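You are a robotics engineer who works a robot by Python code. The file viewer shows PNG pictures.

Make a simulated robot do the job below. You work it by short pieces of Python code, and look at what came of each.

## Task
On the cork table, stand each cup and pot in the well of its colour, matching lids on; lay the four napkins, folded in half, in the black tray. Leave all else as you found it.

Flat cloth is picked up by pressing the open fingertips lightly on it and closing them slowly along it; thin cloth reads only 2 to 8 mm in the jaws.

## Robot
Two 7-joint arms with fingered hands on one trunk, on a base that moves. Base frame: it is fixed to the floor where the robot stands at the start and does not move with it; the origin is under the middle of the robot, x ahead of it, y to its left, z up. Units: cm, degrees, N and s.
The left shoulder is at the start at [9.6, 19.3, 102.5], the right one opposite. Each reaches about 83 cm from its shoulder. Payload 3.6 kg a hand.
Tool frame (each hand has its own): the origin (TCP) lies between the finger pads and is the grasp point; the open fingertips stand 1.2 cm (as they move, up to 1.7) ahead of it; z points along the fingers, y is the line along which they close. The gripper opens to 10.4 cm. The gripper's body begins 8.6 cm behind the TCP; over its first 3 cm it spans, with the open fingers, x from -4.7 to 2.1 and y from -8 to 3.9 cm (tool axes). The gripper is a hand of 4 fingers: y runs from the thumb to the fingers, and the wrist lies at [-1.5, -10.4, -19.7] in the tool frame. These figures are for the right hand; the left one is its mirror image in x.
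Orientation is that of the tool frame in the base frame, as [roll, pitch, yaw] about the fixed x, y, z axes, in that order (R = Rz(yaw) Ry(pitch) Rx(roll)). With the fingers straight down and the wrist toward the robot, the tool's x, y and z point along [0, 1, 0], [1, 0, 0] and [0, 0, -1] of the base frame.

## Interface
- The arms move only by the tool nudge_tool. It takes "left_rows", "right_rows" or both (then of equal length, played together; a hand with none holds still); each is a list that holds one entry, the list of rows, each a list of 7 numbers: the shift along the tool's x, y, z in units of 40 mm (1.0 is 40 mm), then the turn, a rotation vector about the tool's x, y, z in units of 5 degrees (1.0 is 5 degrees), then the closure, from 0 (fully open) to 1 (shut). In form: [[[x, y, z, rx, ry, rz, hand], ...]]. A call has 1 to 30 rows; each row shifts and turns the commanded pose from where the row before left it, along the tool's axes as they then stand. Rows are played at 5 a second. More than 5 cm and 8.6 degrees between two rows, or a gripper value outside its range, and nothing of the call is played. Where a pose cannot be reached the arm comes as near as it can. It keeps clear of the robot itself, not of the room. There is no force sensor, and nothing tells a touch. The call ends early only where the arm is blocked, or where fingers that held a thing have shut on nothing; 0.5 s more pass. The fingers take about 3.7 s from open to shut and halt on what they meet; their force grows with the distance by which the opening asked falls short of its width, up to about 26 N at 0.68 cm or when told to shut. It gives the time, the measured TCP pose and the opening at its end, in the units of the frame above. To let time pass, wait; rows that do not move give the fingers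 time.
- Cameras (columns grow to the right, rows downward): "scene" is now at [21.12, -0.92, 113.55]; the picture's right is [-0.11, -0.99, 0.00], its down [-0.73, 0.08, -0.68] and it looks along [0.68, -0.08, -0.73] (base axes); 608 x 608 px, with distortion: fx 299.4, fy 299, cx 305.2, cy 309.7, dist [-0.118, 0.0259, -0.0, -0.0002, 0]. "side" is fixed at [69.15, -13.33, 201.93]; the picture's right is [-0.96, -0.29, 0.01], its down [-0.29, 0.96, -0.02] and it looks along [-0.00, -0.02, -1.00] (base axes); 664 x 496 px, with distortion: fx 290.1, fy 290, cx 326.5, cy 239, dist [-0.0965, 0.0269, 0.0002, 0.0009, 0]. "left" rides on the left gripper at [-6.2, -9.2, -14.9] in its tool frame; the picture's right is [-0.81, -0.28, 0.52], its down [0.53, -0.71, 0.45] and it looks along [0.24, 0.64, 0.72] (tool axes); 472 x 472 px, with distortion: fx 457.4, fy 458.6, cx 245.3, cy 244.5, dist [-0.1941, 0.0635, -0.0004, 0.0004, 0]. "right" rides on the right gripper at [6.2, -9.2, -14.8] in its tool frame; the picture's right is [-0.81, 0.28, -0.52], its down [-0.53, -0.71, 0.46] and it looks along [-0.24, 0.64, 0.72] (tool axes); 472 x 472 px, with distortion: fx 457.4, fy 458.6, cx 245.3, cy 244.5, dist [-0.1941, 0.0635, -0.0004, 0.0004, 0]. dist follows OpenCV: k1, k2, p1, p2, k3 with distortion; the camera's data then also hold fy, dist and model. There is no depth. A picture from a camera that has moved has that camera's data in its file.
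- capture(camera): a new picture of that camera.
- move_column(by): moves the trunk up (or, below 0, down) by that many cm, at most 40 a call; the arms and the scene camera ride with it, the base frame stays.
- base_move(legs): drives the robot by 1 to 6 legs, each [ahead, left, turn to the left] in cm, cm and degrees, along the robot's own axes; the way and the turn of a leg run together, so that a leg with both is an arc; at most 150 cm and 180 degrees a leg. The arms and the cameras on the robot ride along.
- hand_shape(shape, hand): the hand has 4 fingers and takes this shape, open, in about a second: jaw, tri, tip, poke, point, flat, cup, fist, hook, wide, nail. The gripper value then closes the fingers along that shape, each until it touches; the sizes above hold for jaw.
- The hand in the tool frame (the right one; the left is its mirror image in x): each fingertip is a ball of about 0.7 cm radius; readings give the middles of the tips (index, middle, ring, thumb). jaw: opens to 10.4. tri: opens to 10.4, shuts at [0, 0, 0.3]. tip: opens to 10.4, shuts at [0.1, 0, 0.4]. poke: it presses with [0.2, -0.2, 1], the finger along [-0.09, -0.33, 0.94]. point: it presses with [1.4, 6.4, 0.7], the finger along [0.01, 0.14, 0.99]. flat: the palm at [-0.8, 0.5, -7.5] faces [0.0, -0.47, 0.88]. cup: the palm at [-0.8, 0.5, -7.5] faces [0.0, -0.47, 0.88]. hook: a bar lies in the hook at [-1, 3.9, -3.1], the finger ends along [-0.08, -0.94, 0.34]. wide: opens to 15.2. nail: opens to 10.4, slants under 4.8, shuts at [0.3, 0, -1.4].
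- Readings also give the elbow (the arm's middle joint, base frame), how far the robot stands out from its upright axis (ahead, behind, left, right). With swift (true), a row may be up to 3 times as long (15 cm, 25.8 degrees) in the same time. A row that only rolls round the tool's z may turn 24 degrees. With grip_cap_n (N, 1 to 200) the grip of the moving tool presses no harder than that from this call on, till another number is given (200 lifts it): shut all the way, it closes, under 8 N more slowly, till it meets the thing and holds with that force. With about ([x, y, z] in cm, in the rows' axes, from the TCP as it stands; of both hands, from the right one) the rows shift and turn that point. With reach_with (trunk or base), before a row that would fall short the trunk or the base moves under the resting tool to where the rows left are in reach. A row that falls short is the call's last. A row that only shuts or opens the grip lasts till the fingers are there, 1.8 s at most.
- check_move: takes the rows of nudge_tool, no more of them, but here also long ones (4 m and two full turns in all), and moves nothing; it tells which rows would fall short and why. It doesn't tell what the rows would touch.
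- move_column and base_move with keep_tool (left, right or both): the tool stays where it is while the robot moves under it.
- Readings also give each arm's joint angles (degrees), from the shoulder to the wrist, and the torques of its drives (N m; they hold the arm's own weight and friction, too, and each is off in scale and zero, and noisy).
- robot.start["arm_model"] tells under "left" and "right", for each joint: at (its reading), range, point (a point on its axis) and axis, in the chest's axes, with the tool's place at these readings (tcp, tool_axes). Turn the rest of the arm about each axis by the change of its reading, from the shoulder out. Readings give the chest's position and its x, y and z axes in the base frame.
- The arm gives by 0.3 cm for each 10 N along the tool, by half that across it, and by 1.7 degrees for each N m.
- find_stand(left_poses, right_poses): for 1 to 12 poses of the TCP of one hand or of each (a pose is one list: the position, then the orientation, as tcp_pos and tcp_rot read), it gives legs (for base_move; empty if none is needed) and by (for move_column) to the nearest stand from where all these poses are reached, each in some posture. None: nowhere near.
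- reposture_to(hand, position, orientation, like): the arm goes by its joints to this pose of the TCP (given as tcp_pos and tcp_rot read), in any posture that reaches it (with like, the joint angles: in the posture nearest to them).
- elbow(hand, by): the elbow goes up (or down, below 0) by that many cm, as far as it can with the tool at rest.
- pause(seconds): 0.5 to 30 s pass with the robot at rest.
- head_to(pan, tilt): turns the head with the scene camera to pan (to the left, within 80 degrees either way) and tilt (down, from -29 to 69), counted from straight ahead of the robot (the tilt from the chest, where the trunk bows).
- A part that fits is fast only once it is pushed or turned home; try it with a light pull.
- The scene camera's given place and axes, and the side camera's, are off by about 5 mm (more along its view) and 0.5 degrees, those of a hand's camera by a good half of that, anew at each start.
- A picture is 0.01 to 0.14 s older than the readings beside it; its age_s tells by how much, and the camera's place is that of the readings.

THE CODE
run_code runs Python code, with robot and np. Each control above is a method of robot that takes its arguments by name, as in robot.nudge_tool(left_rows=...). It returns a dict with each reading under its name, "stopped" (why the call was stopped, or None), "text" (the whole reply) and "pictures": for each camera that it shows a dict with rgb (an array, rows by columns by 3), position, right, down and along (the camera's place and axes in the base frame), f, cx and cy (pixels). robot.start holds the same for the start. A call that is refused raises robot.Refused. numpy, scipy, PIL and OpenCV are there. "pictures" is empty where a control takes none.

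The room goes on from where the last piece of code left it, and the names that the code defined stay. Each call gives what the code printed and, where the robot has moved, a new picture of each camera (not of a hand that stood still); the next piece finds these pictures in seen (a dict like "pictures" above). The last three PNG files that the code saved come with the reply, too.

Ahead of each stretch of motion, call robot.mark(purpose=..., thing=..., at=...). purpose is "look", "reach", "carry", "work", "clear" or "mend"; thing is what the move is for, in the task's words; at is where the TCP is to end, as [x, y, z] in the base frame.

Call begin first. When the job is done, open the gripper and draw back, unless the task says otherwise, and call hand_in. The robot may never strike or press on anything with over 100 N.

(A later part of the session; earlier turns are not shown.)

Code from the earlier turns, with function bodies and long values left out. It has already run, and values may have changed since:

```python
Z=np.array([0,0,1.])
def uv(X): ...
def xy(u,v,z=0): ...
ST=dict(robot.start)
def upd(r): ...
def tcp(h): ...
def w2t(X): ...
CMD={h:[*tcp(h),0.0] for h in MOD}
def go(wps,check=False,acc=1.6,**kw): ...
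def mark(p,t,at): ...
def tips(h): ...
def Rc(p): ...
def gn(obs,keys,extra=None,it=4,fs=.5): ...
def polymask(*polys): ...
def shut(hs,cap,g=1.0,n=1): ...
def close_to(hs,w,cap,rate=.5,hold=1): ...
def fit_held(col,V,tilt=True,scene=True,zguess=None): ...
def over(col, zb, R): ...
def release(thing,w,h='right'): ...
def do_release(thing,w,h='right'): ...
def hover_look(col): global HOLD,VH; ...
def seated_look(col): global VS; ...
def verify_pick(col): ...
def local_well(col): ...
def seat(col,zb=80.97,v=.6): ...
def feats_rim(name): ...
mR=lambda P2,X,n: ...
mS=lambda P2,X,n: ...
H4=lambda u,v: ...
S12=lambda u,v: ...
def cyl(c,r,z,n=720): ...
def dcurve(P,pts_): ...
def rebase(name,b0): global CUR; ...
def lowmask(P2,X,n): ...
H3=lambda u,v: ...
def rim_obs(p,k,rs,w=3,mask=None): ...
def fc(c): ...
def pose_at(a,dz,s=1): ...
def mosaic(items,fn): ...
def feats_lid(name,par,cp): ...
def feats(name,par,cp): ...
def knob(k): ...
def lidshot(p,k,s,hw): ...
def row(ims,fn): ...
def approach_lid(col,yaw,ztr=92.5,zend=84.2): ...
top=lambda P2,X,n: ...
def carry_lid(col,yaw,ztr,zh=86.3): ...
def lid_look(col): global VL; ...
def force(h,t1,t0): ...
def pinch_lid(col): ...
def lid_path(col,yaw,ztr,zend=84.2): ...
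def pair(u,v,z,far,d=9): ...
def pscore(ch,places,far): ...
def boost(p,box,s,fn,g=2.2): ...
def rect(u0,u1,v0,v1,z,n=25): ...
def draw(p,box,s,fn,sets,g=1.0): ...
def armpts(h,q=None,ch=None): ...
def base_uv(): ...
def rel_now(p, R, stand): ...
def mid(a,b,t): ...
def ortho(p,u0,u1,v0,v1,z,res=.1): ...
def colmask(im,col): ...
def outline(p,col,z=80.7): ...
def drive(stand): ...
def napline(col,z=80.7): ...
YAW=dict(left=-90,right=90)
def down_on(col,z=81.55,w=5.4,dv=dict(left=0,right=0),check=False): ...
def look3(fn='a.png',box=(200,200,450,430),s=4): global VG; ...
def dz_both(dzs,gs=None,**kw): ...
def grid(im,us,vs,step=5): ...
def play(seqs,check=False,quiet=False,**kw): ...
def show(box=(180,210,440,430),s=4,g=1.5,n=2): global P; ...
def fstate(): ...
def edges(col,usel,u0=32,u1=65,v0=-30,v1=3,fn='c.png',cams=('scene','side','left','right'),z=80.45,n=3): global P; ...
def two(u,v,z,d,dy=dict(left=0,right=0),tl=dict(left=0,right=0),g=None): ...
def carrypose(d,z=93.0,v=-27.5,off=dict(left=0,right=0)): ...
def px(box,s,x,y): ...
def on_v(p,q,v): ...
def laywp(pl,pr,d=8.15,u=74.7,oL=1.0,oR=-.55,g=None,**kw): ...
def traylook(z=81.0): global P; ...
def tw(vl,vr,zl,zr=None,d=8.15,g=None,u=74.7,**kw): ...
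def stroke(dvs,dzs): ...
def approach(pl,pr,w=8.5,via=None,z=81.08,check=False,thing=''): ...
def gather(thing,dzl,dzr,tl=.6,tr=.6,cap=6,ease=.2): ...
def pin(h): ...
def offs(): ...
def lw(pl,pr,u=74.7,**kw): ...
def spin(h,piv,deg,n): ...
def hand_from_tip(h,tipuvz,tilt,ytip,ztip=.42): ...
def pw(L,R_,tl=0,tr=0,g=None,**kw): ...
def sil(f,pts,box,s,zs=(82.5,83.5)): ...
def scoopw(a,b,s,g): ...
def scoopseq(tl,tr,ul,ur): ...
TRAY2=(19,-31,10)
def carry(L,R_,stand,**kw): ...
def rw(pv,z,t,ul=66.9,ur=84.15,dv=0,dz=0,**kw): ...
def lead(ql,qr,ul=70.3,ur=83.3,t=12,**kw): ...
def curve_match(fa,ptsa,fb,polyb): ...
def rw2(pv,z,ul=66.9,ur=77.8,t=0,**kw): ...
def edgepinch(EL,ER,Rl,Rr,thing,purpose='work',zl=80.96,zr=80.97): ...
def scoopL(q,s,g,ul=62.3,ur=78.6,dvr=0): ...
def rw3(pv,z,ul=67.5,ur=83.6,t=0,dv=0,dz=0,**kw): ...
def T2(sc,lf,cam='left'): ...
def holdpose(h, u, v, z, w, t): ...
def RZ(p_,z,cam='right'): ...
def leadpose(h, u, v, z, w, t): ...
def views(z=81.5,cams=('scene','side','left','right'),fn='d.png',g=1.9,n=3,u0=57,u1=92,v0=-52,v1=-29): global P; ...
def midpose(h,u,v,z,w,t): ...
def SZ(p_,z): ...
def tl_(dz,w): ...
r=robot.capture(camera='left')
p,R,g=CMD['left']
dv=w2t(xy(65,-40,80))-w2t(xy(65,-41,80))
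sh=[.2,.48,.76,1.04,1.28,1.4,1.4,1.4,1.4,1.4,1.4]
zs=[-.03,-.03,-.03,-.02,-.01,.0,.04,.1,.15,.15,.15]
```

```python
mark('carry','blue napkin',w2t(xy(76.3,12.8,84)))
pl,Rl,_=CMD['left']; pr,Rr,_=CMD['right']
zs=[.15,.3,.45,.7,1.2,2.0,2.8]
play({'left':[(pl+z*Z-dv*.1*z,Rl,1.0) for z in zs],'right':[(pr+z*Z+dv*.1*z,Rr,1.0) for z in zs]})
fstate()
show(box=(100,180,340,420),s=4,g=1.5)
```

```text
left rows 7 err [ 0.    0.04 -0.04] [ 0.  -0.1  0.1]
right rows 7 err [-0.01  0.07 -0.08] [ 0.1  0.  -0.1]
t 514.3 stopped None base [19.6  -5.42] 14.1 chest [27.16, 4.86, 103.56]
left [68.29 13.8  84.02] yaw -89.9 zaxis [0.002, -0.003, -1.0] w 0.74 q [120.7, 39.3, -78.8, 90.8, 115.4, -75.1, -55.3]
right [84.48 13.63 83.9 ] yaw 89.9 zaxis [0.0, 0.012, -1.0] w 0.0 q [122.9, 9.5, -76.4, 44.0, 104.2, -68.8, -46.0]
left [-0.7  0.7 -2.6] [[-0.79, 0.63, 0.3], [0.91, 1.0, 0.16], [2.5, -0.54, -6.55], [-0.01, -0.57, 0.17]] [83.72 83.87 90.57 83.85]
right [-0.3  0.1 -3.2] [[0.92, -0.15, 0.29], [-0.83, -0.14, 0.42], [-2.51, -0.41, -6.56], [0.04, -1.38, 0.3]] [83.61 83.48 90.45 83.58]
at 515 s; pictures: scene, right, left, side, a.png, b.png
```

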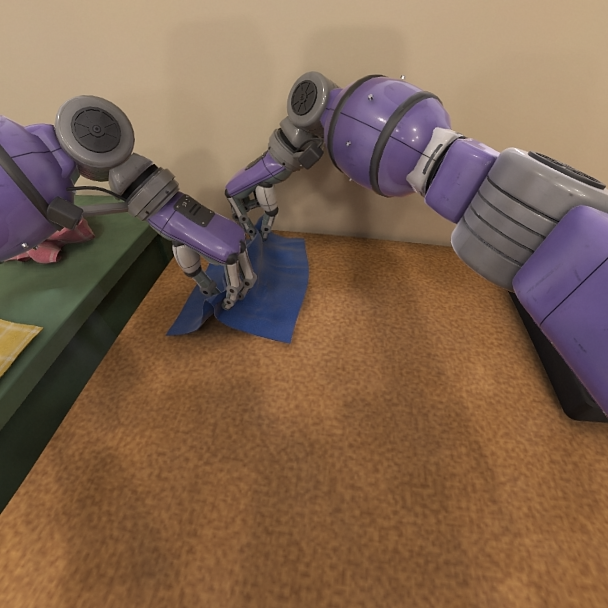

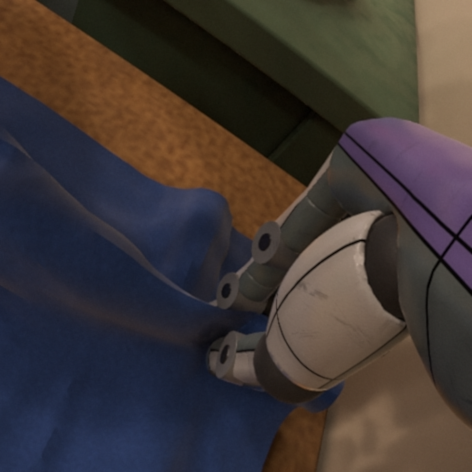

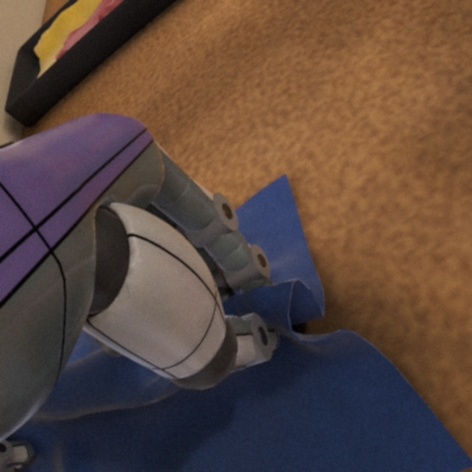

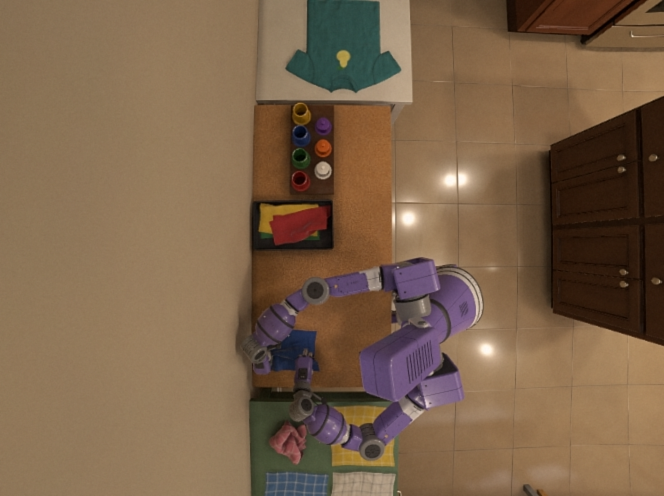

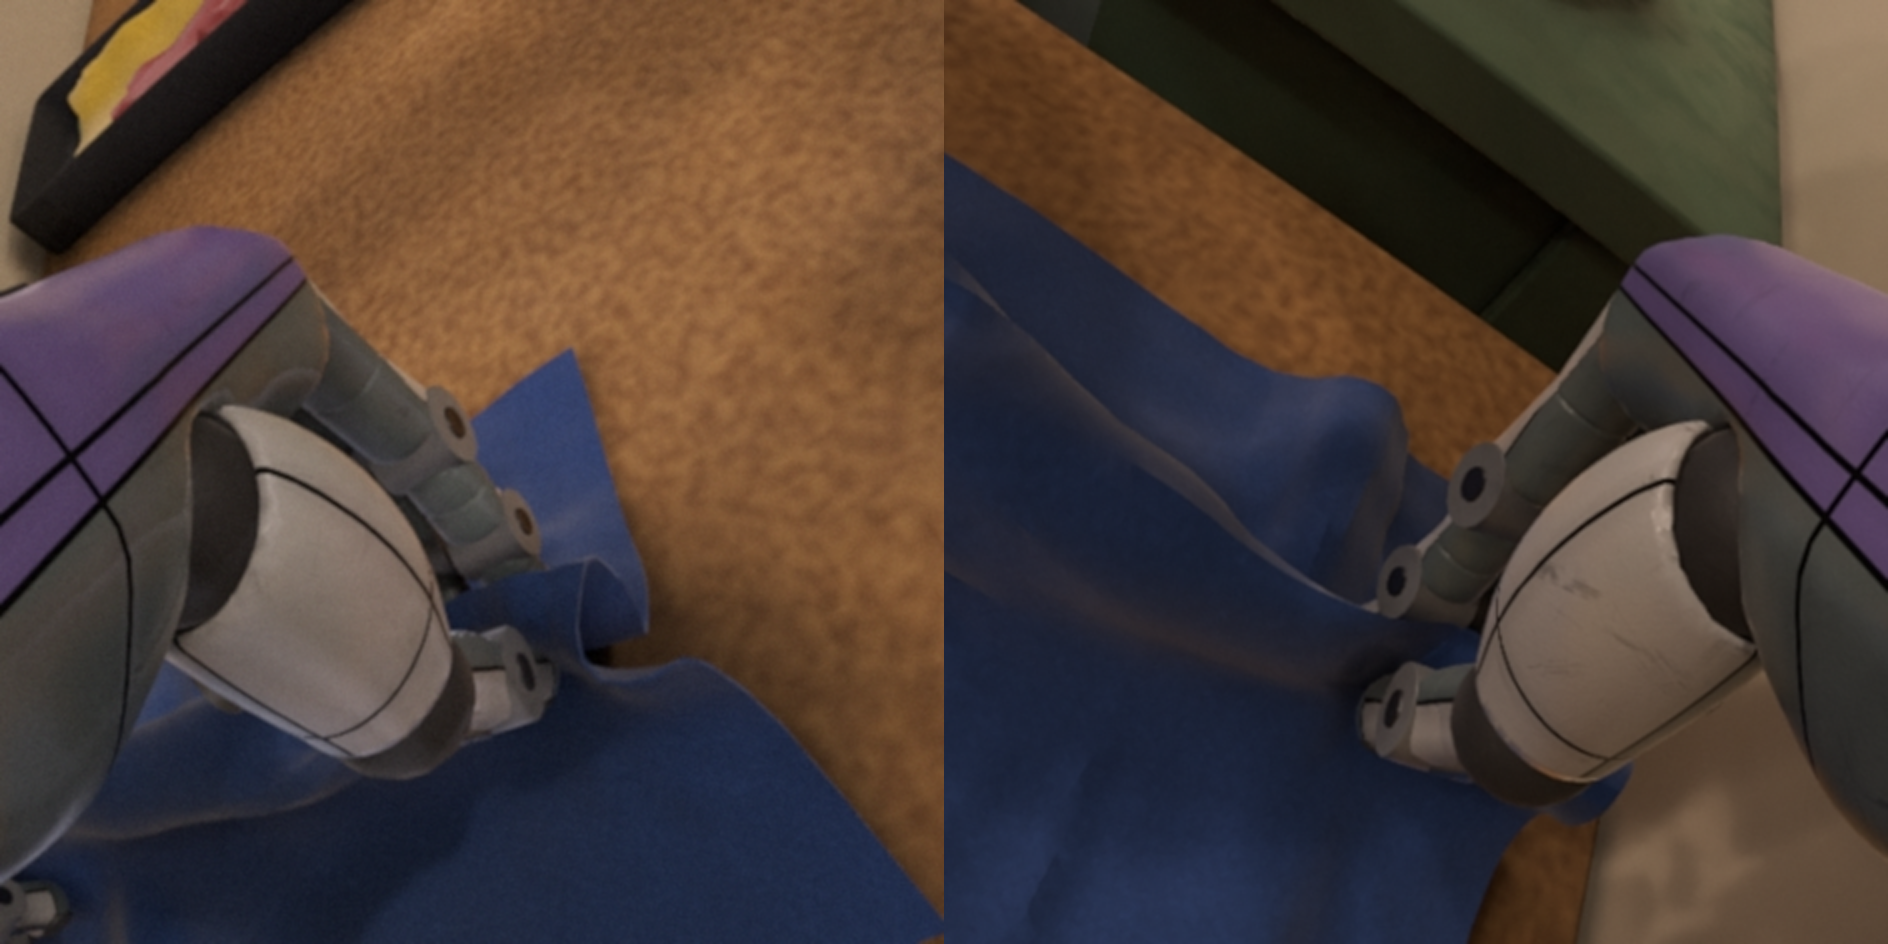

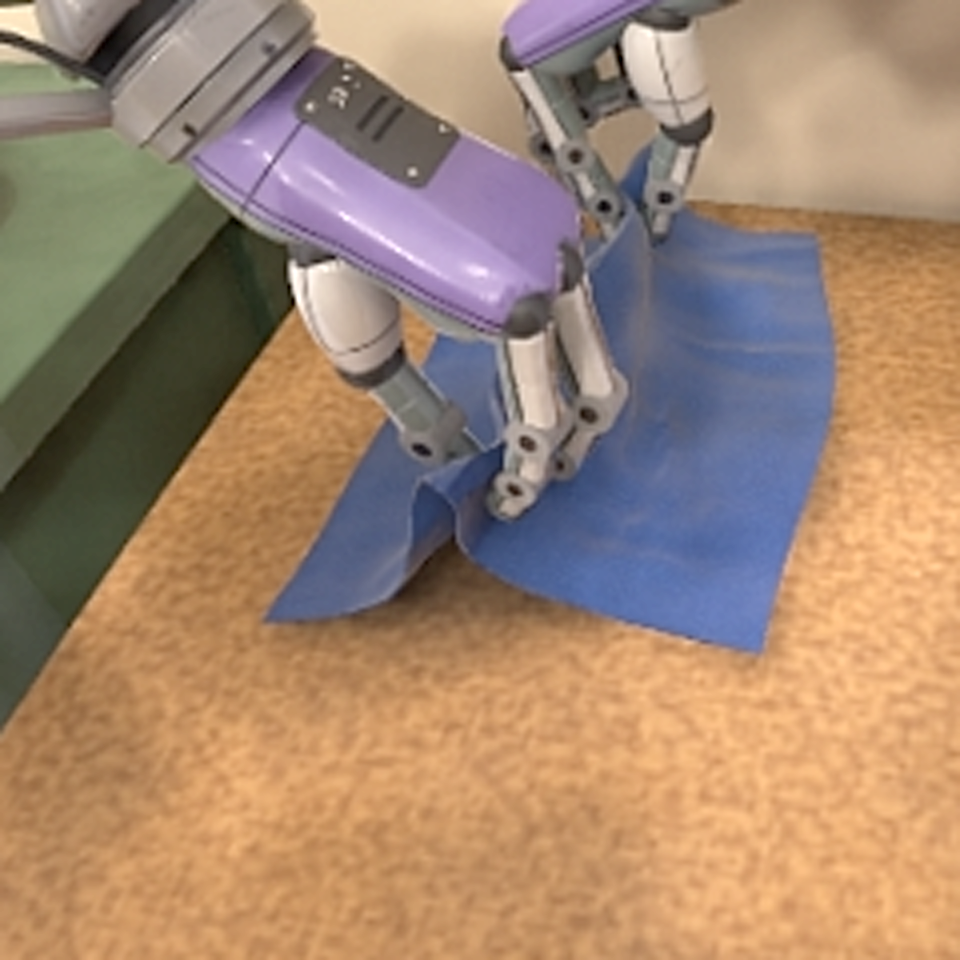

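```python
OFF={h:np.linalg.solve(tcp(h)[1],w2t(xy(*pin(h)))-tcp(h)[0]) for h in YAW}
print(OFF,pin('left'),pin('right'))
wps=[pw((68.0,12.6,90.5),(84.2,12.2,90.5),v=2.2,b=3),carry((67.2,-24,94.8),(83.4,-24,94.8),TRAY2,v=3.0)]
r=go(wps,check=True)
if 'every row is in reach' in r['text']:
    mark('carry','blue napkin',w2t(xy(75.3,-24,95.2)))
    go(wps)
    drive(TRAY2)
    print(pin('left'),pin('right'),ST['left_fingertips'],ST['right_fingertips'])
    show(box=(200,130,500,430),s=3,g=1.5)
```

```text
{'left': array([0.02, 0.12, 0.2 ]), 'right': array([ 0.04, -0.76,  0.33])} [68.33 13.74 83.82] [84.45 12.94 83.56]
8 rows; every row is in reach
left fingertips at the last pose, as now bent (base frame): [[62.1, 23.6, 94.6], [63.7, 24.0, 94.7], [64.8, 25.9, 101.4], [62.4, 25.1, 94.8]]
right fingertips at the last pose, as now bent (base frame): [[76.8, 30.6, 94.8], [78.5, 31.2, 94.7], [80.0, 31.6, 101.7], [78.1, 29.8, 94.8]]
left rows 8 err [-0.03  0.   -0.07] [-0.2 -0.2  0.1]
right rows 8 err [ 0.    0.05 -0.1 ] [ 0.1 -0.1 -0.1]
t 519.8 stopped None base [ 19.   -31.18] 9.9 chest [34.48, -20.45, 103.55]
left [ 67.16 -24.09  94.9 ] yaw -89.9 zaxis [0.002, -0.003, -1.0] w 0.64 q [133.7, 30.3, -77.3, 94.0, 118.2, -74.6, -34.5]
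right [ 83.45 -23.4   95.01] yaw 89.9 zaxis [0.002, 0.002, -1.0] w 0.0 q [132.4, 19.2, -73.3, 52.8, 109.2, -81.5, -44.4]
[ 67.18 -24.14  94.7 ] [ 83.43 -24.1   94.68] [[-0.79, 0.63, 0.3], [0.82, 0.95, 0.17], [2.5, -0.54, -6.55], [-0.01, -0.57, 0.17]] [[0.92, -0.15, 0.29], [-0.83, -0.14, 0.42], [-2.51, -0.41, -6.56], [0.04, -1.38, 0.3]]
at 521 s; pictures: scene, right, left, side, a.png, b.png
```

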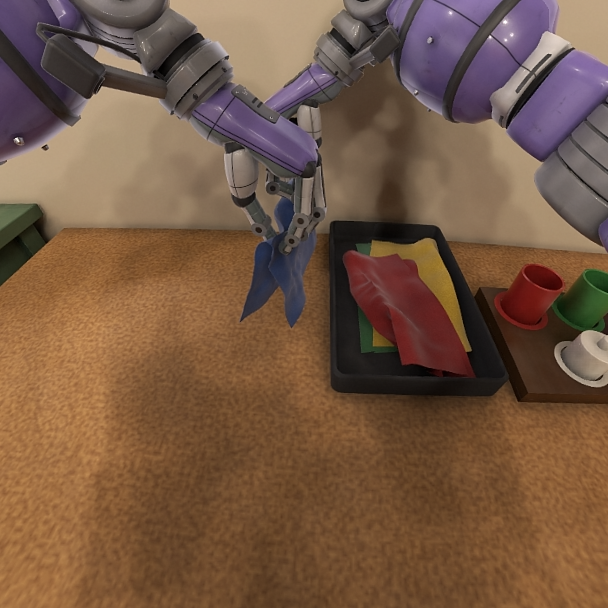

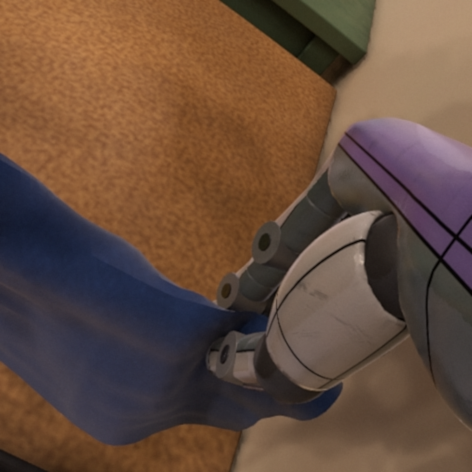

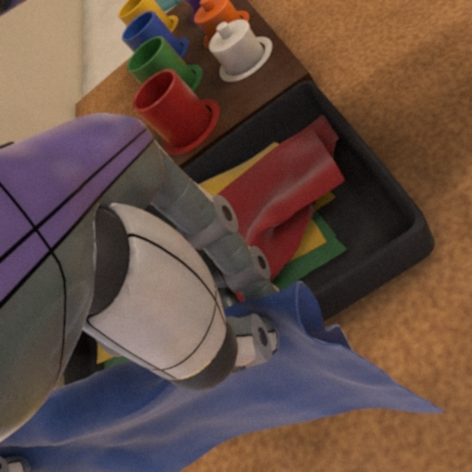

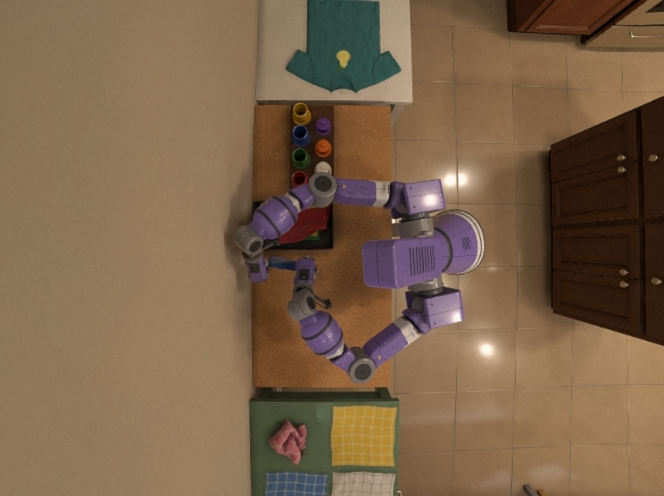

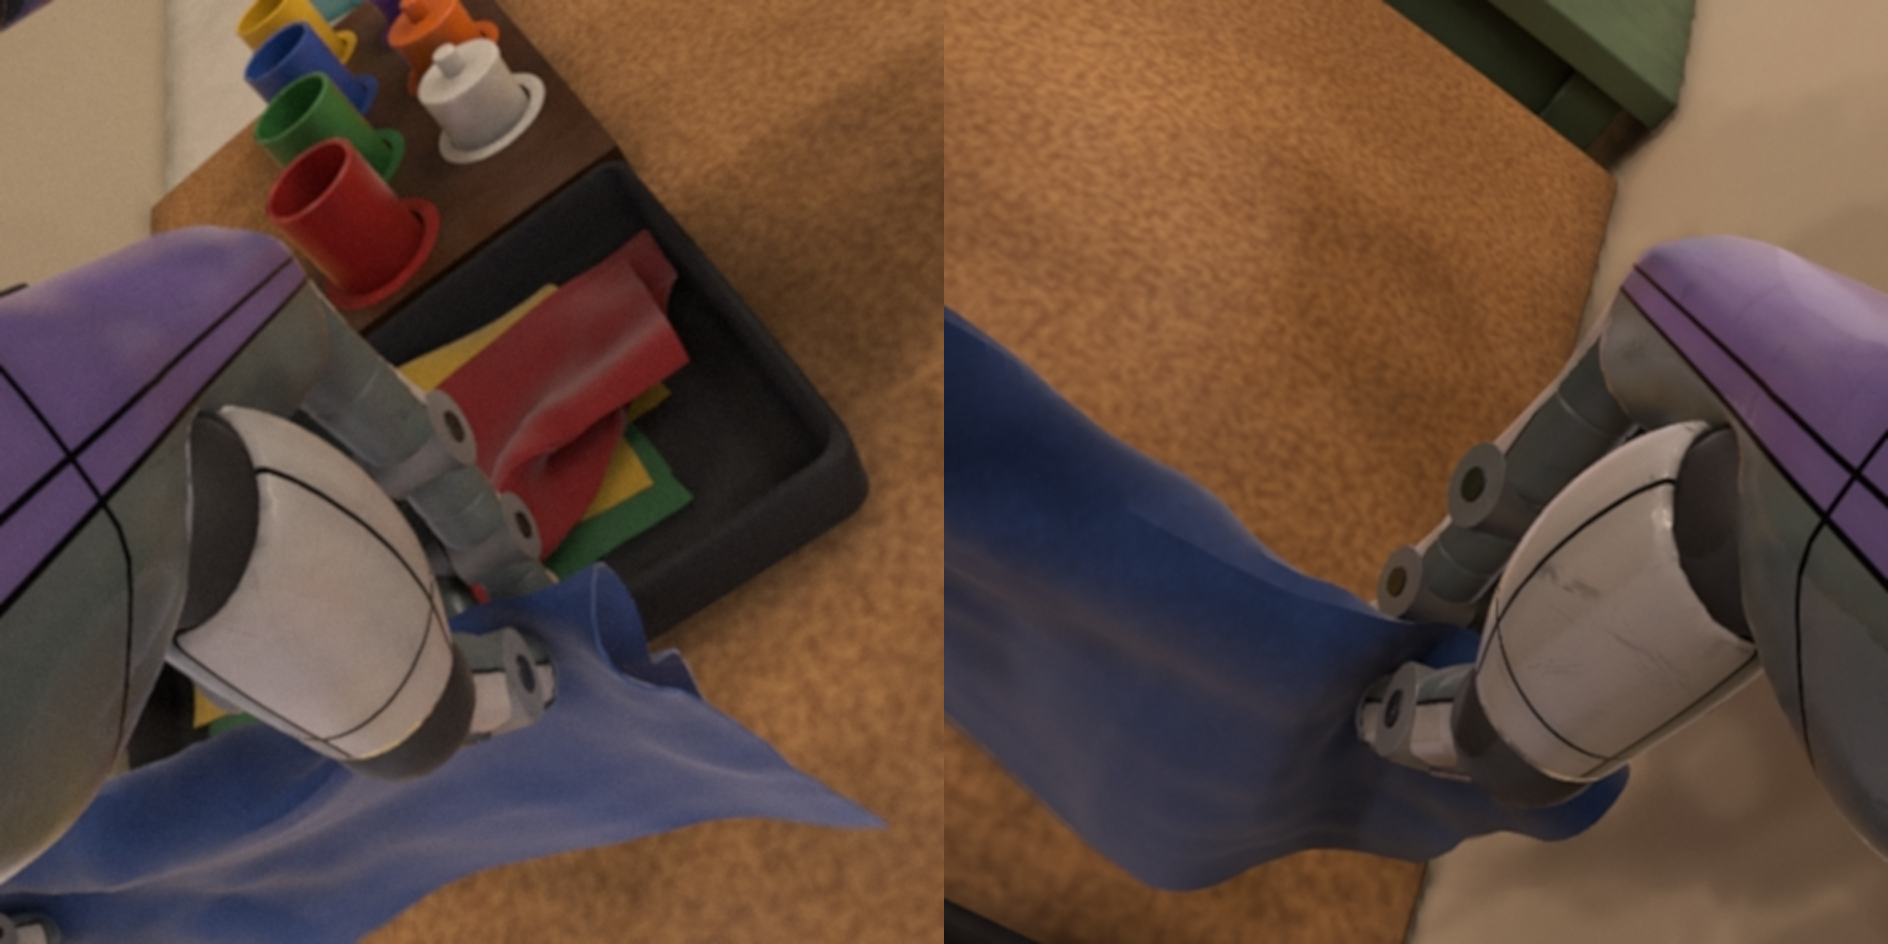

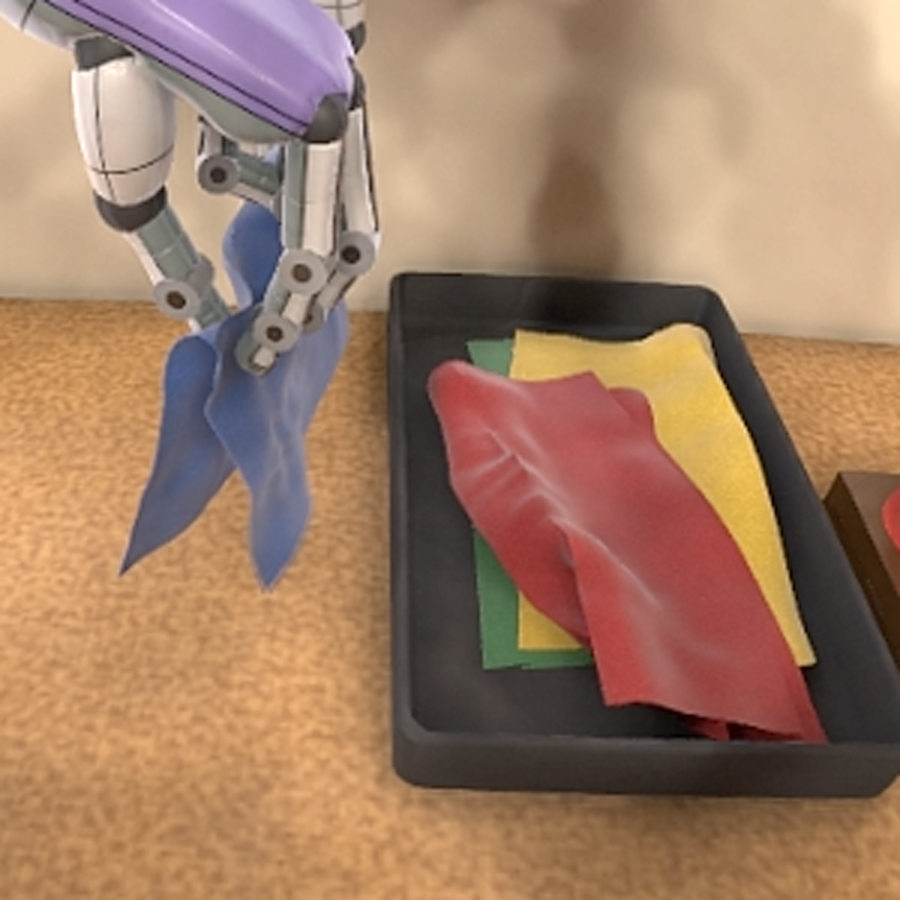

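```python
OFF={h:np.linalg.solve(tcp(h)[1],w2t(xy(*pin(h)))-tcp(h)[0]) for h in YAW}
UL,UR=67.3,83.5
def bw(pv,z,t=0,dz=0,dv=0,**kw): return pw((UL,pv,z),(UR,pv+dv,z+dz),tl=-t,tr=t*.8,**kw)
wps=[bw(-26.5,90.7,2,v=2.0,b=1.5),bw(-33,90.1,7,v=1.6,b=1.5),bw(-39.0,88.0,12,dz=.3,v=1.3)]
full=wps+[bw(-41.3,86.2,14,v=.8,b=.8),bw(-42.6,84.0,14,dz=-.5,v=.7)]
r=go(full,check=True)
if 'every row is in reach' in r['text']:
    mark('carry','blue napkin',w2t(xy(75.4,-39,88.4)))
    go(wps)
    print(pin('left'),pin('right'))
    show(box=(300,180,540,420),s=4,g=1.7)
    views(z=82.5)
```

```text
20 rows; every row is in reach
left fingertips at the last pose, as now bent (base frame): [[76.2, -21.7, 83.8], [77.8, -21.5, 83.8], [79.5, -21.2, 90.7], [76.6, -20.4, 84.3]]
right fingertips at the last pose, as now bent (base frame): [[91.4, -16.0, 83.7], [93.1, -15.5, 83.6], [95.1, -16.5, 90.4], [92.6, -16.9, 83.4]]
left rows 12 err [ 0.   -0.03 -0.02] [-0.2 -0.5  0. ]
right rows 12 err [ 0.   -0.    0.05] [-0.2  0.   0. ]
[ 67.3  -39.03  87.98] [ 83.5  -39.    88.35]
at 524 s; pictures: scene, right, left, side, a.png, b.png, d.png
```

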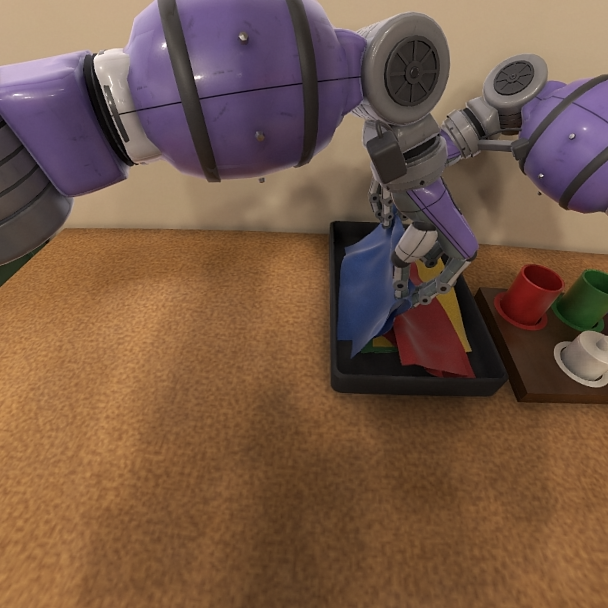

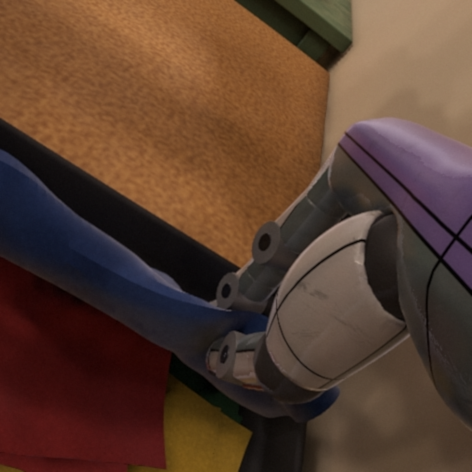

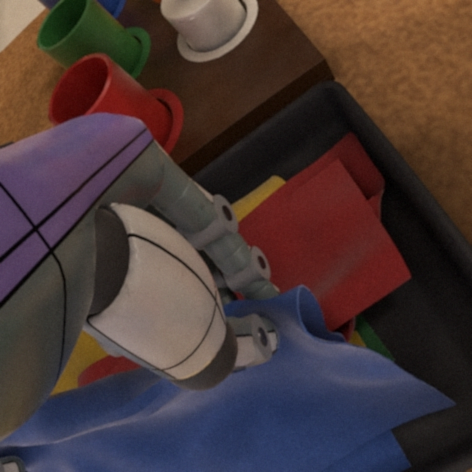

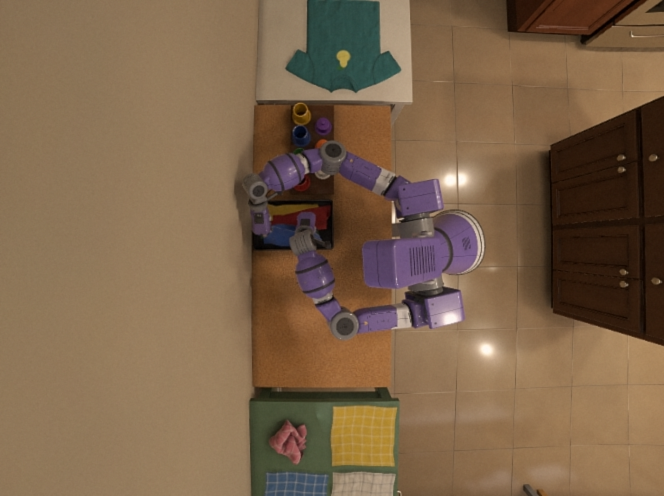

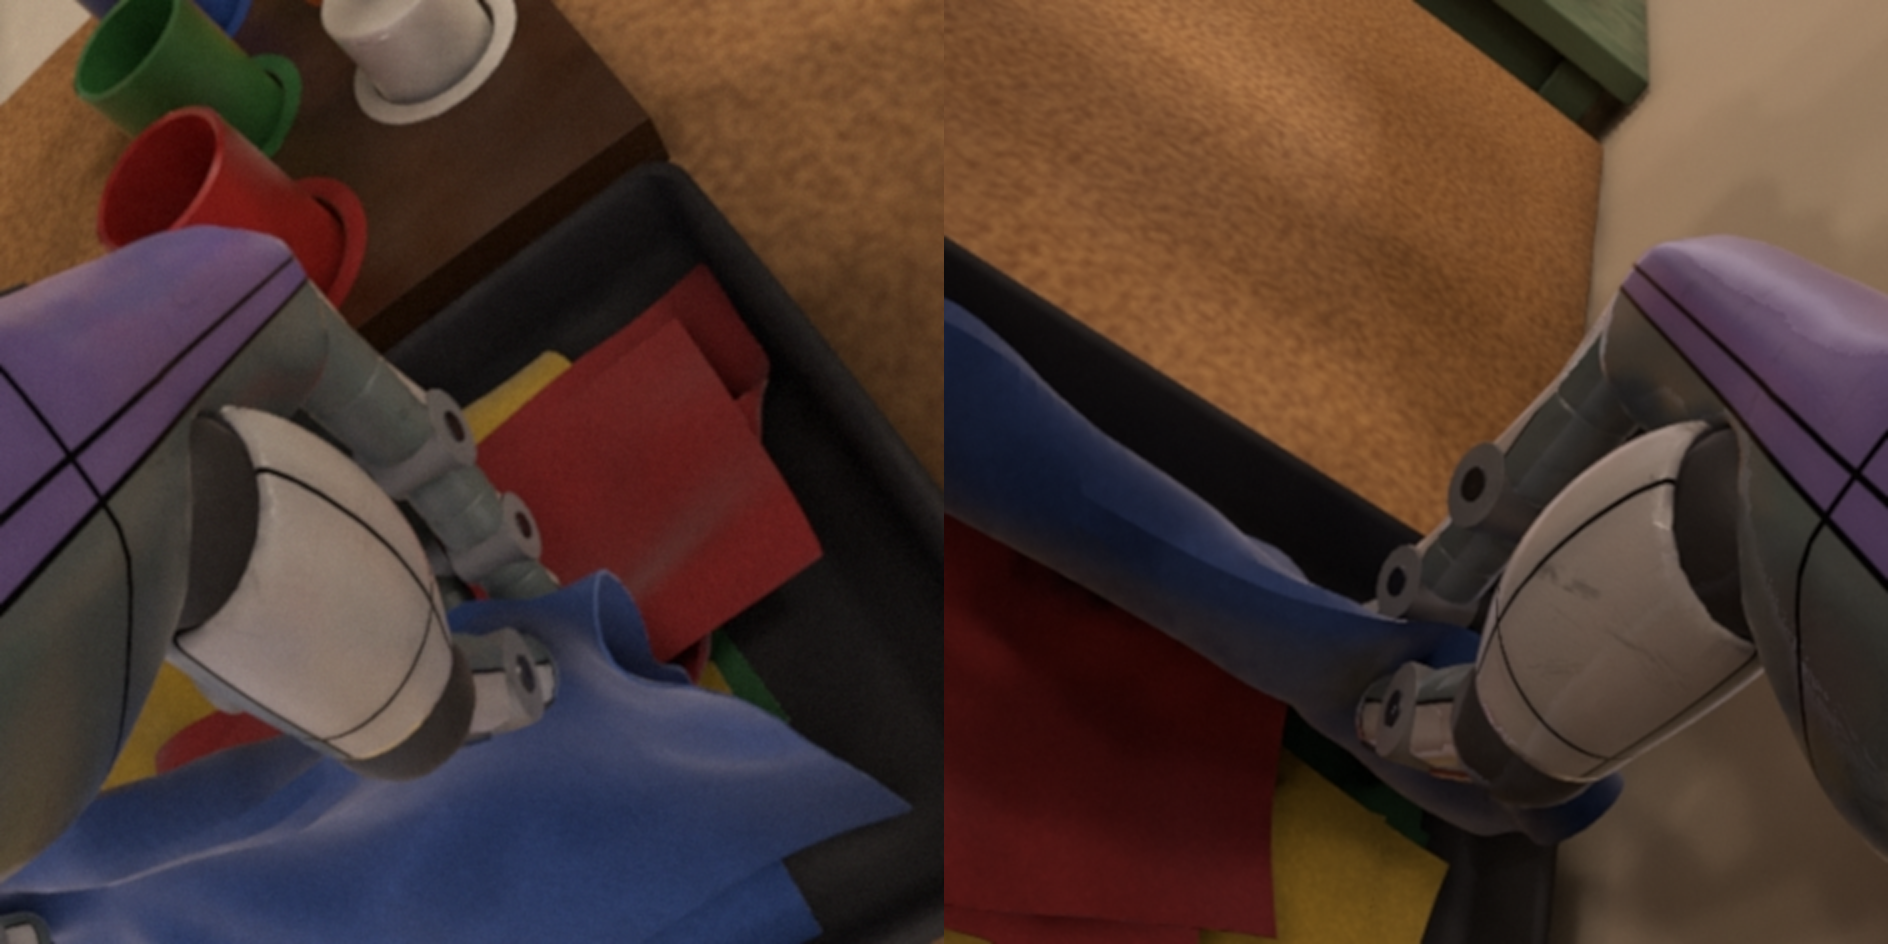

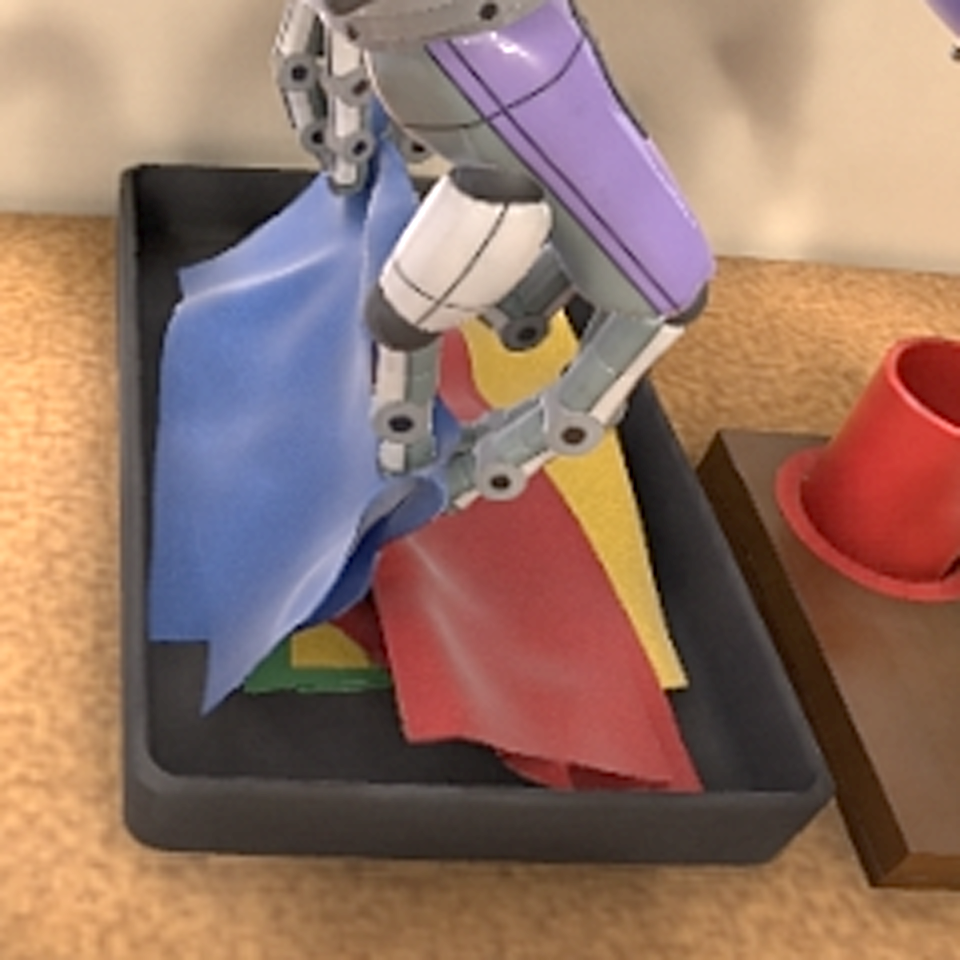

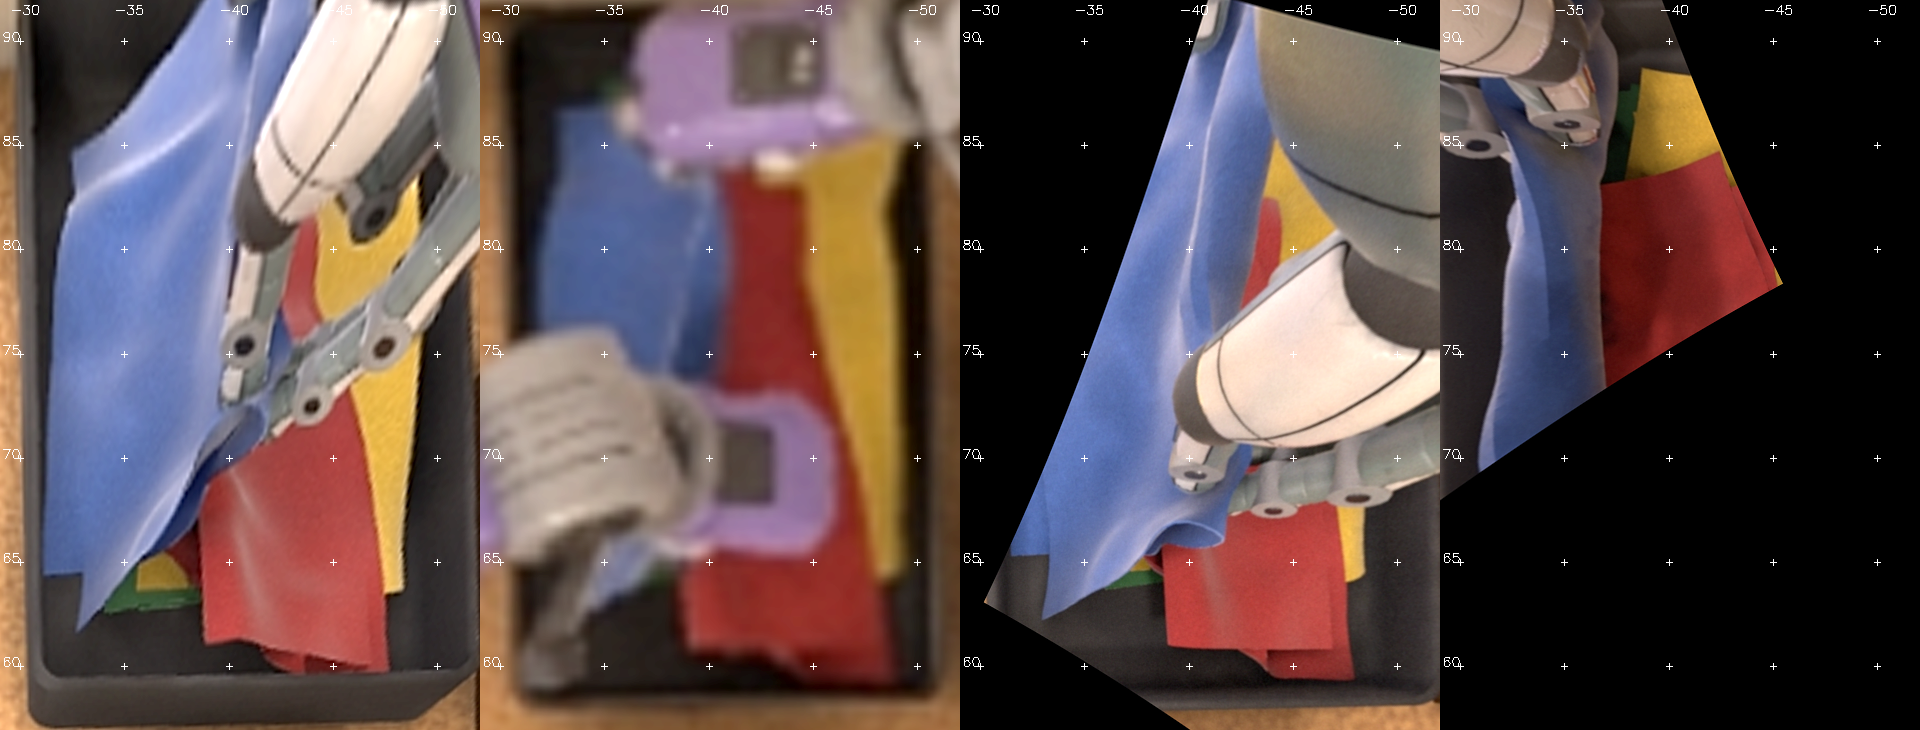

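```python
mark('carry','blue napkin',w2t(xy(75.4,-42.3,84.2)))
go([bw(-41.0,86.2,14,dz=-.1,v=.8,b=.8),bw(-42.3,84.0,14,dz=-.5,v=.7)])
print(pin('left'),pin('right'))
show(box=(300,180,540,420),s=4,g=1.7)
views(z=82.5)
```

```text
left rows 8 err [ 0.01 -0.01  0.02] [0.1 0.  0. ]
right rows 8 err [ 0.06 -0.01  0.05] [-0.2  0.1  0. ]
[ 67.31 -42.31  84.02] [ 83.56 -42.31  83.55]
at 526 s; pictures: scene, right, left, side, a.png, b.png, d.png
```

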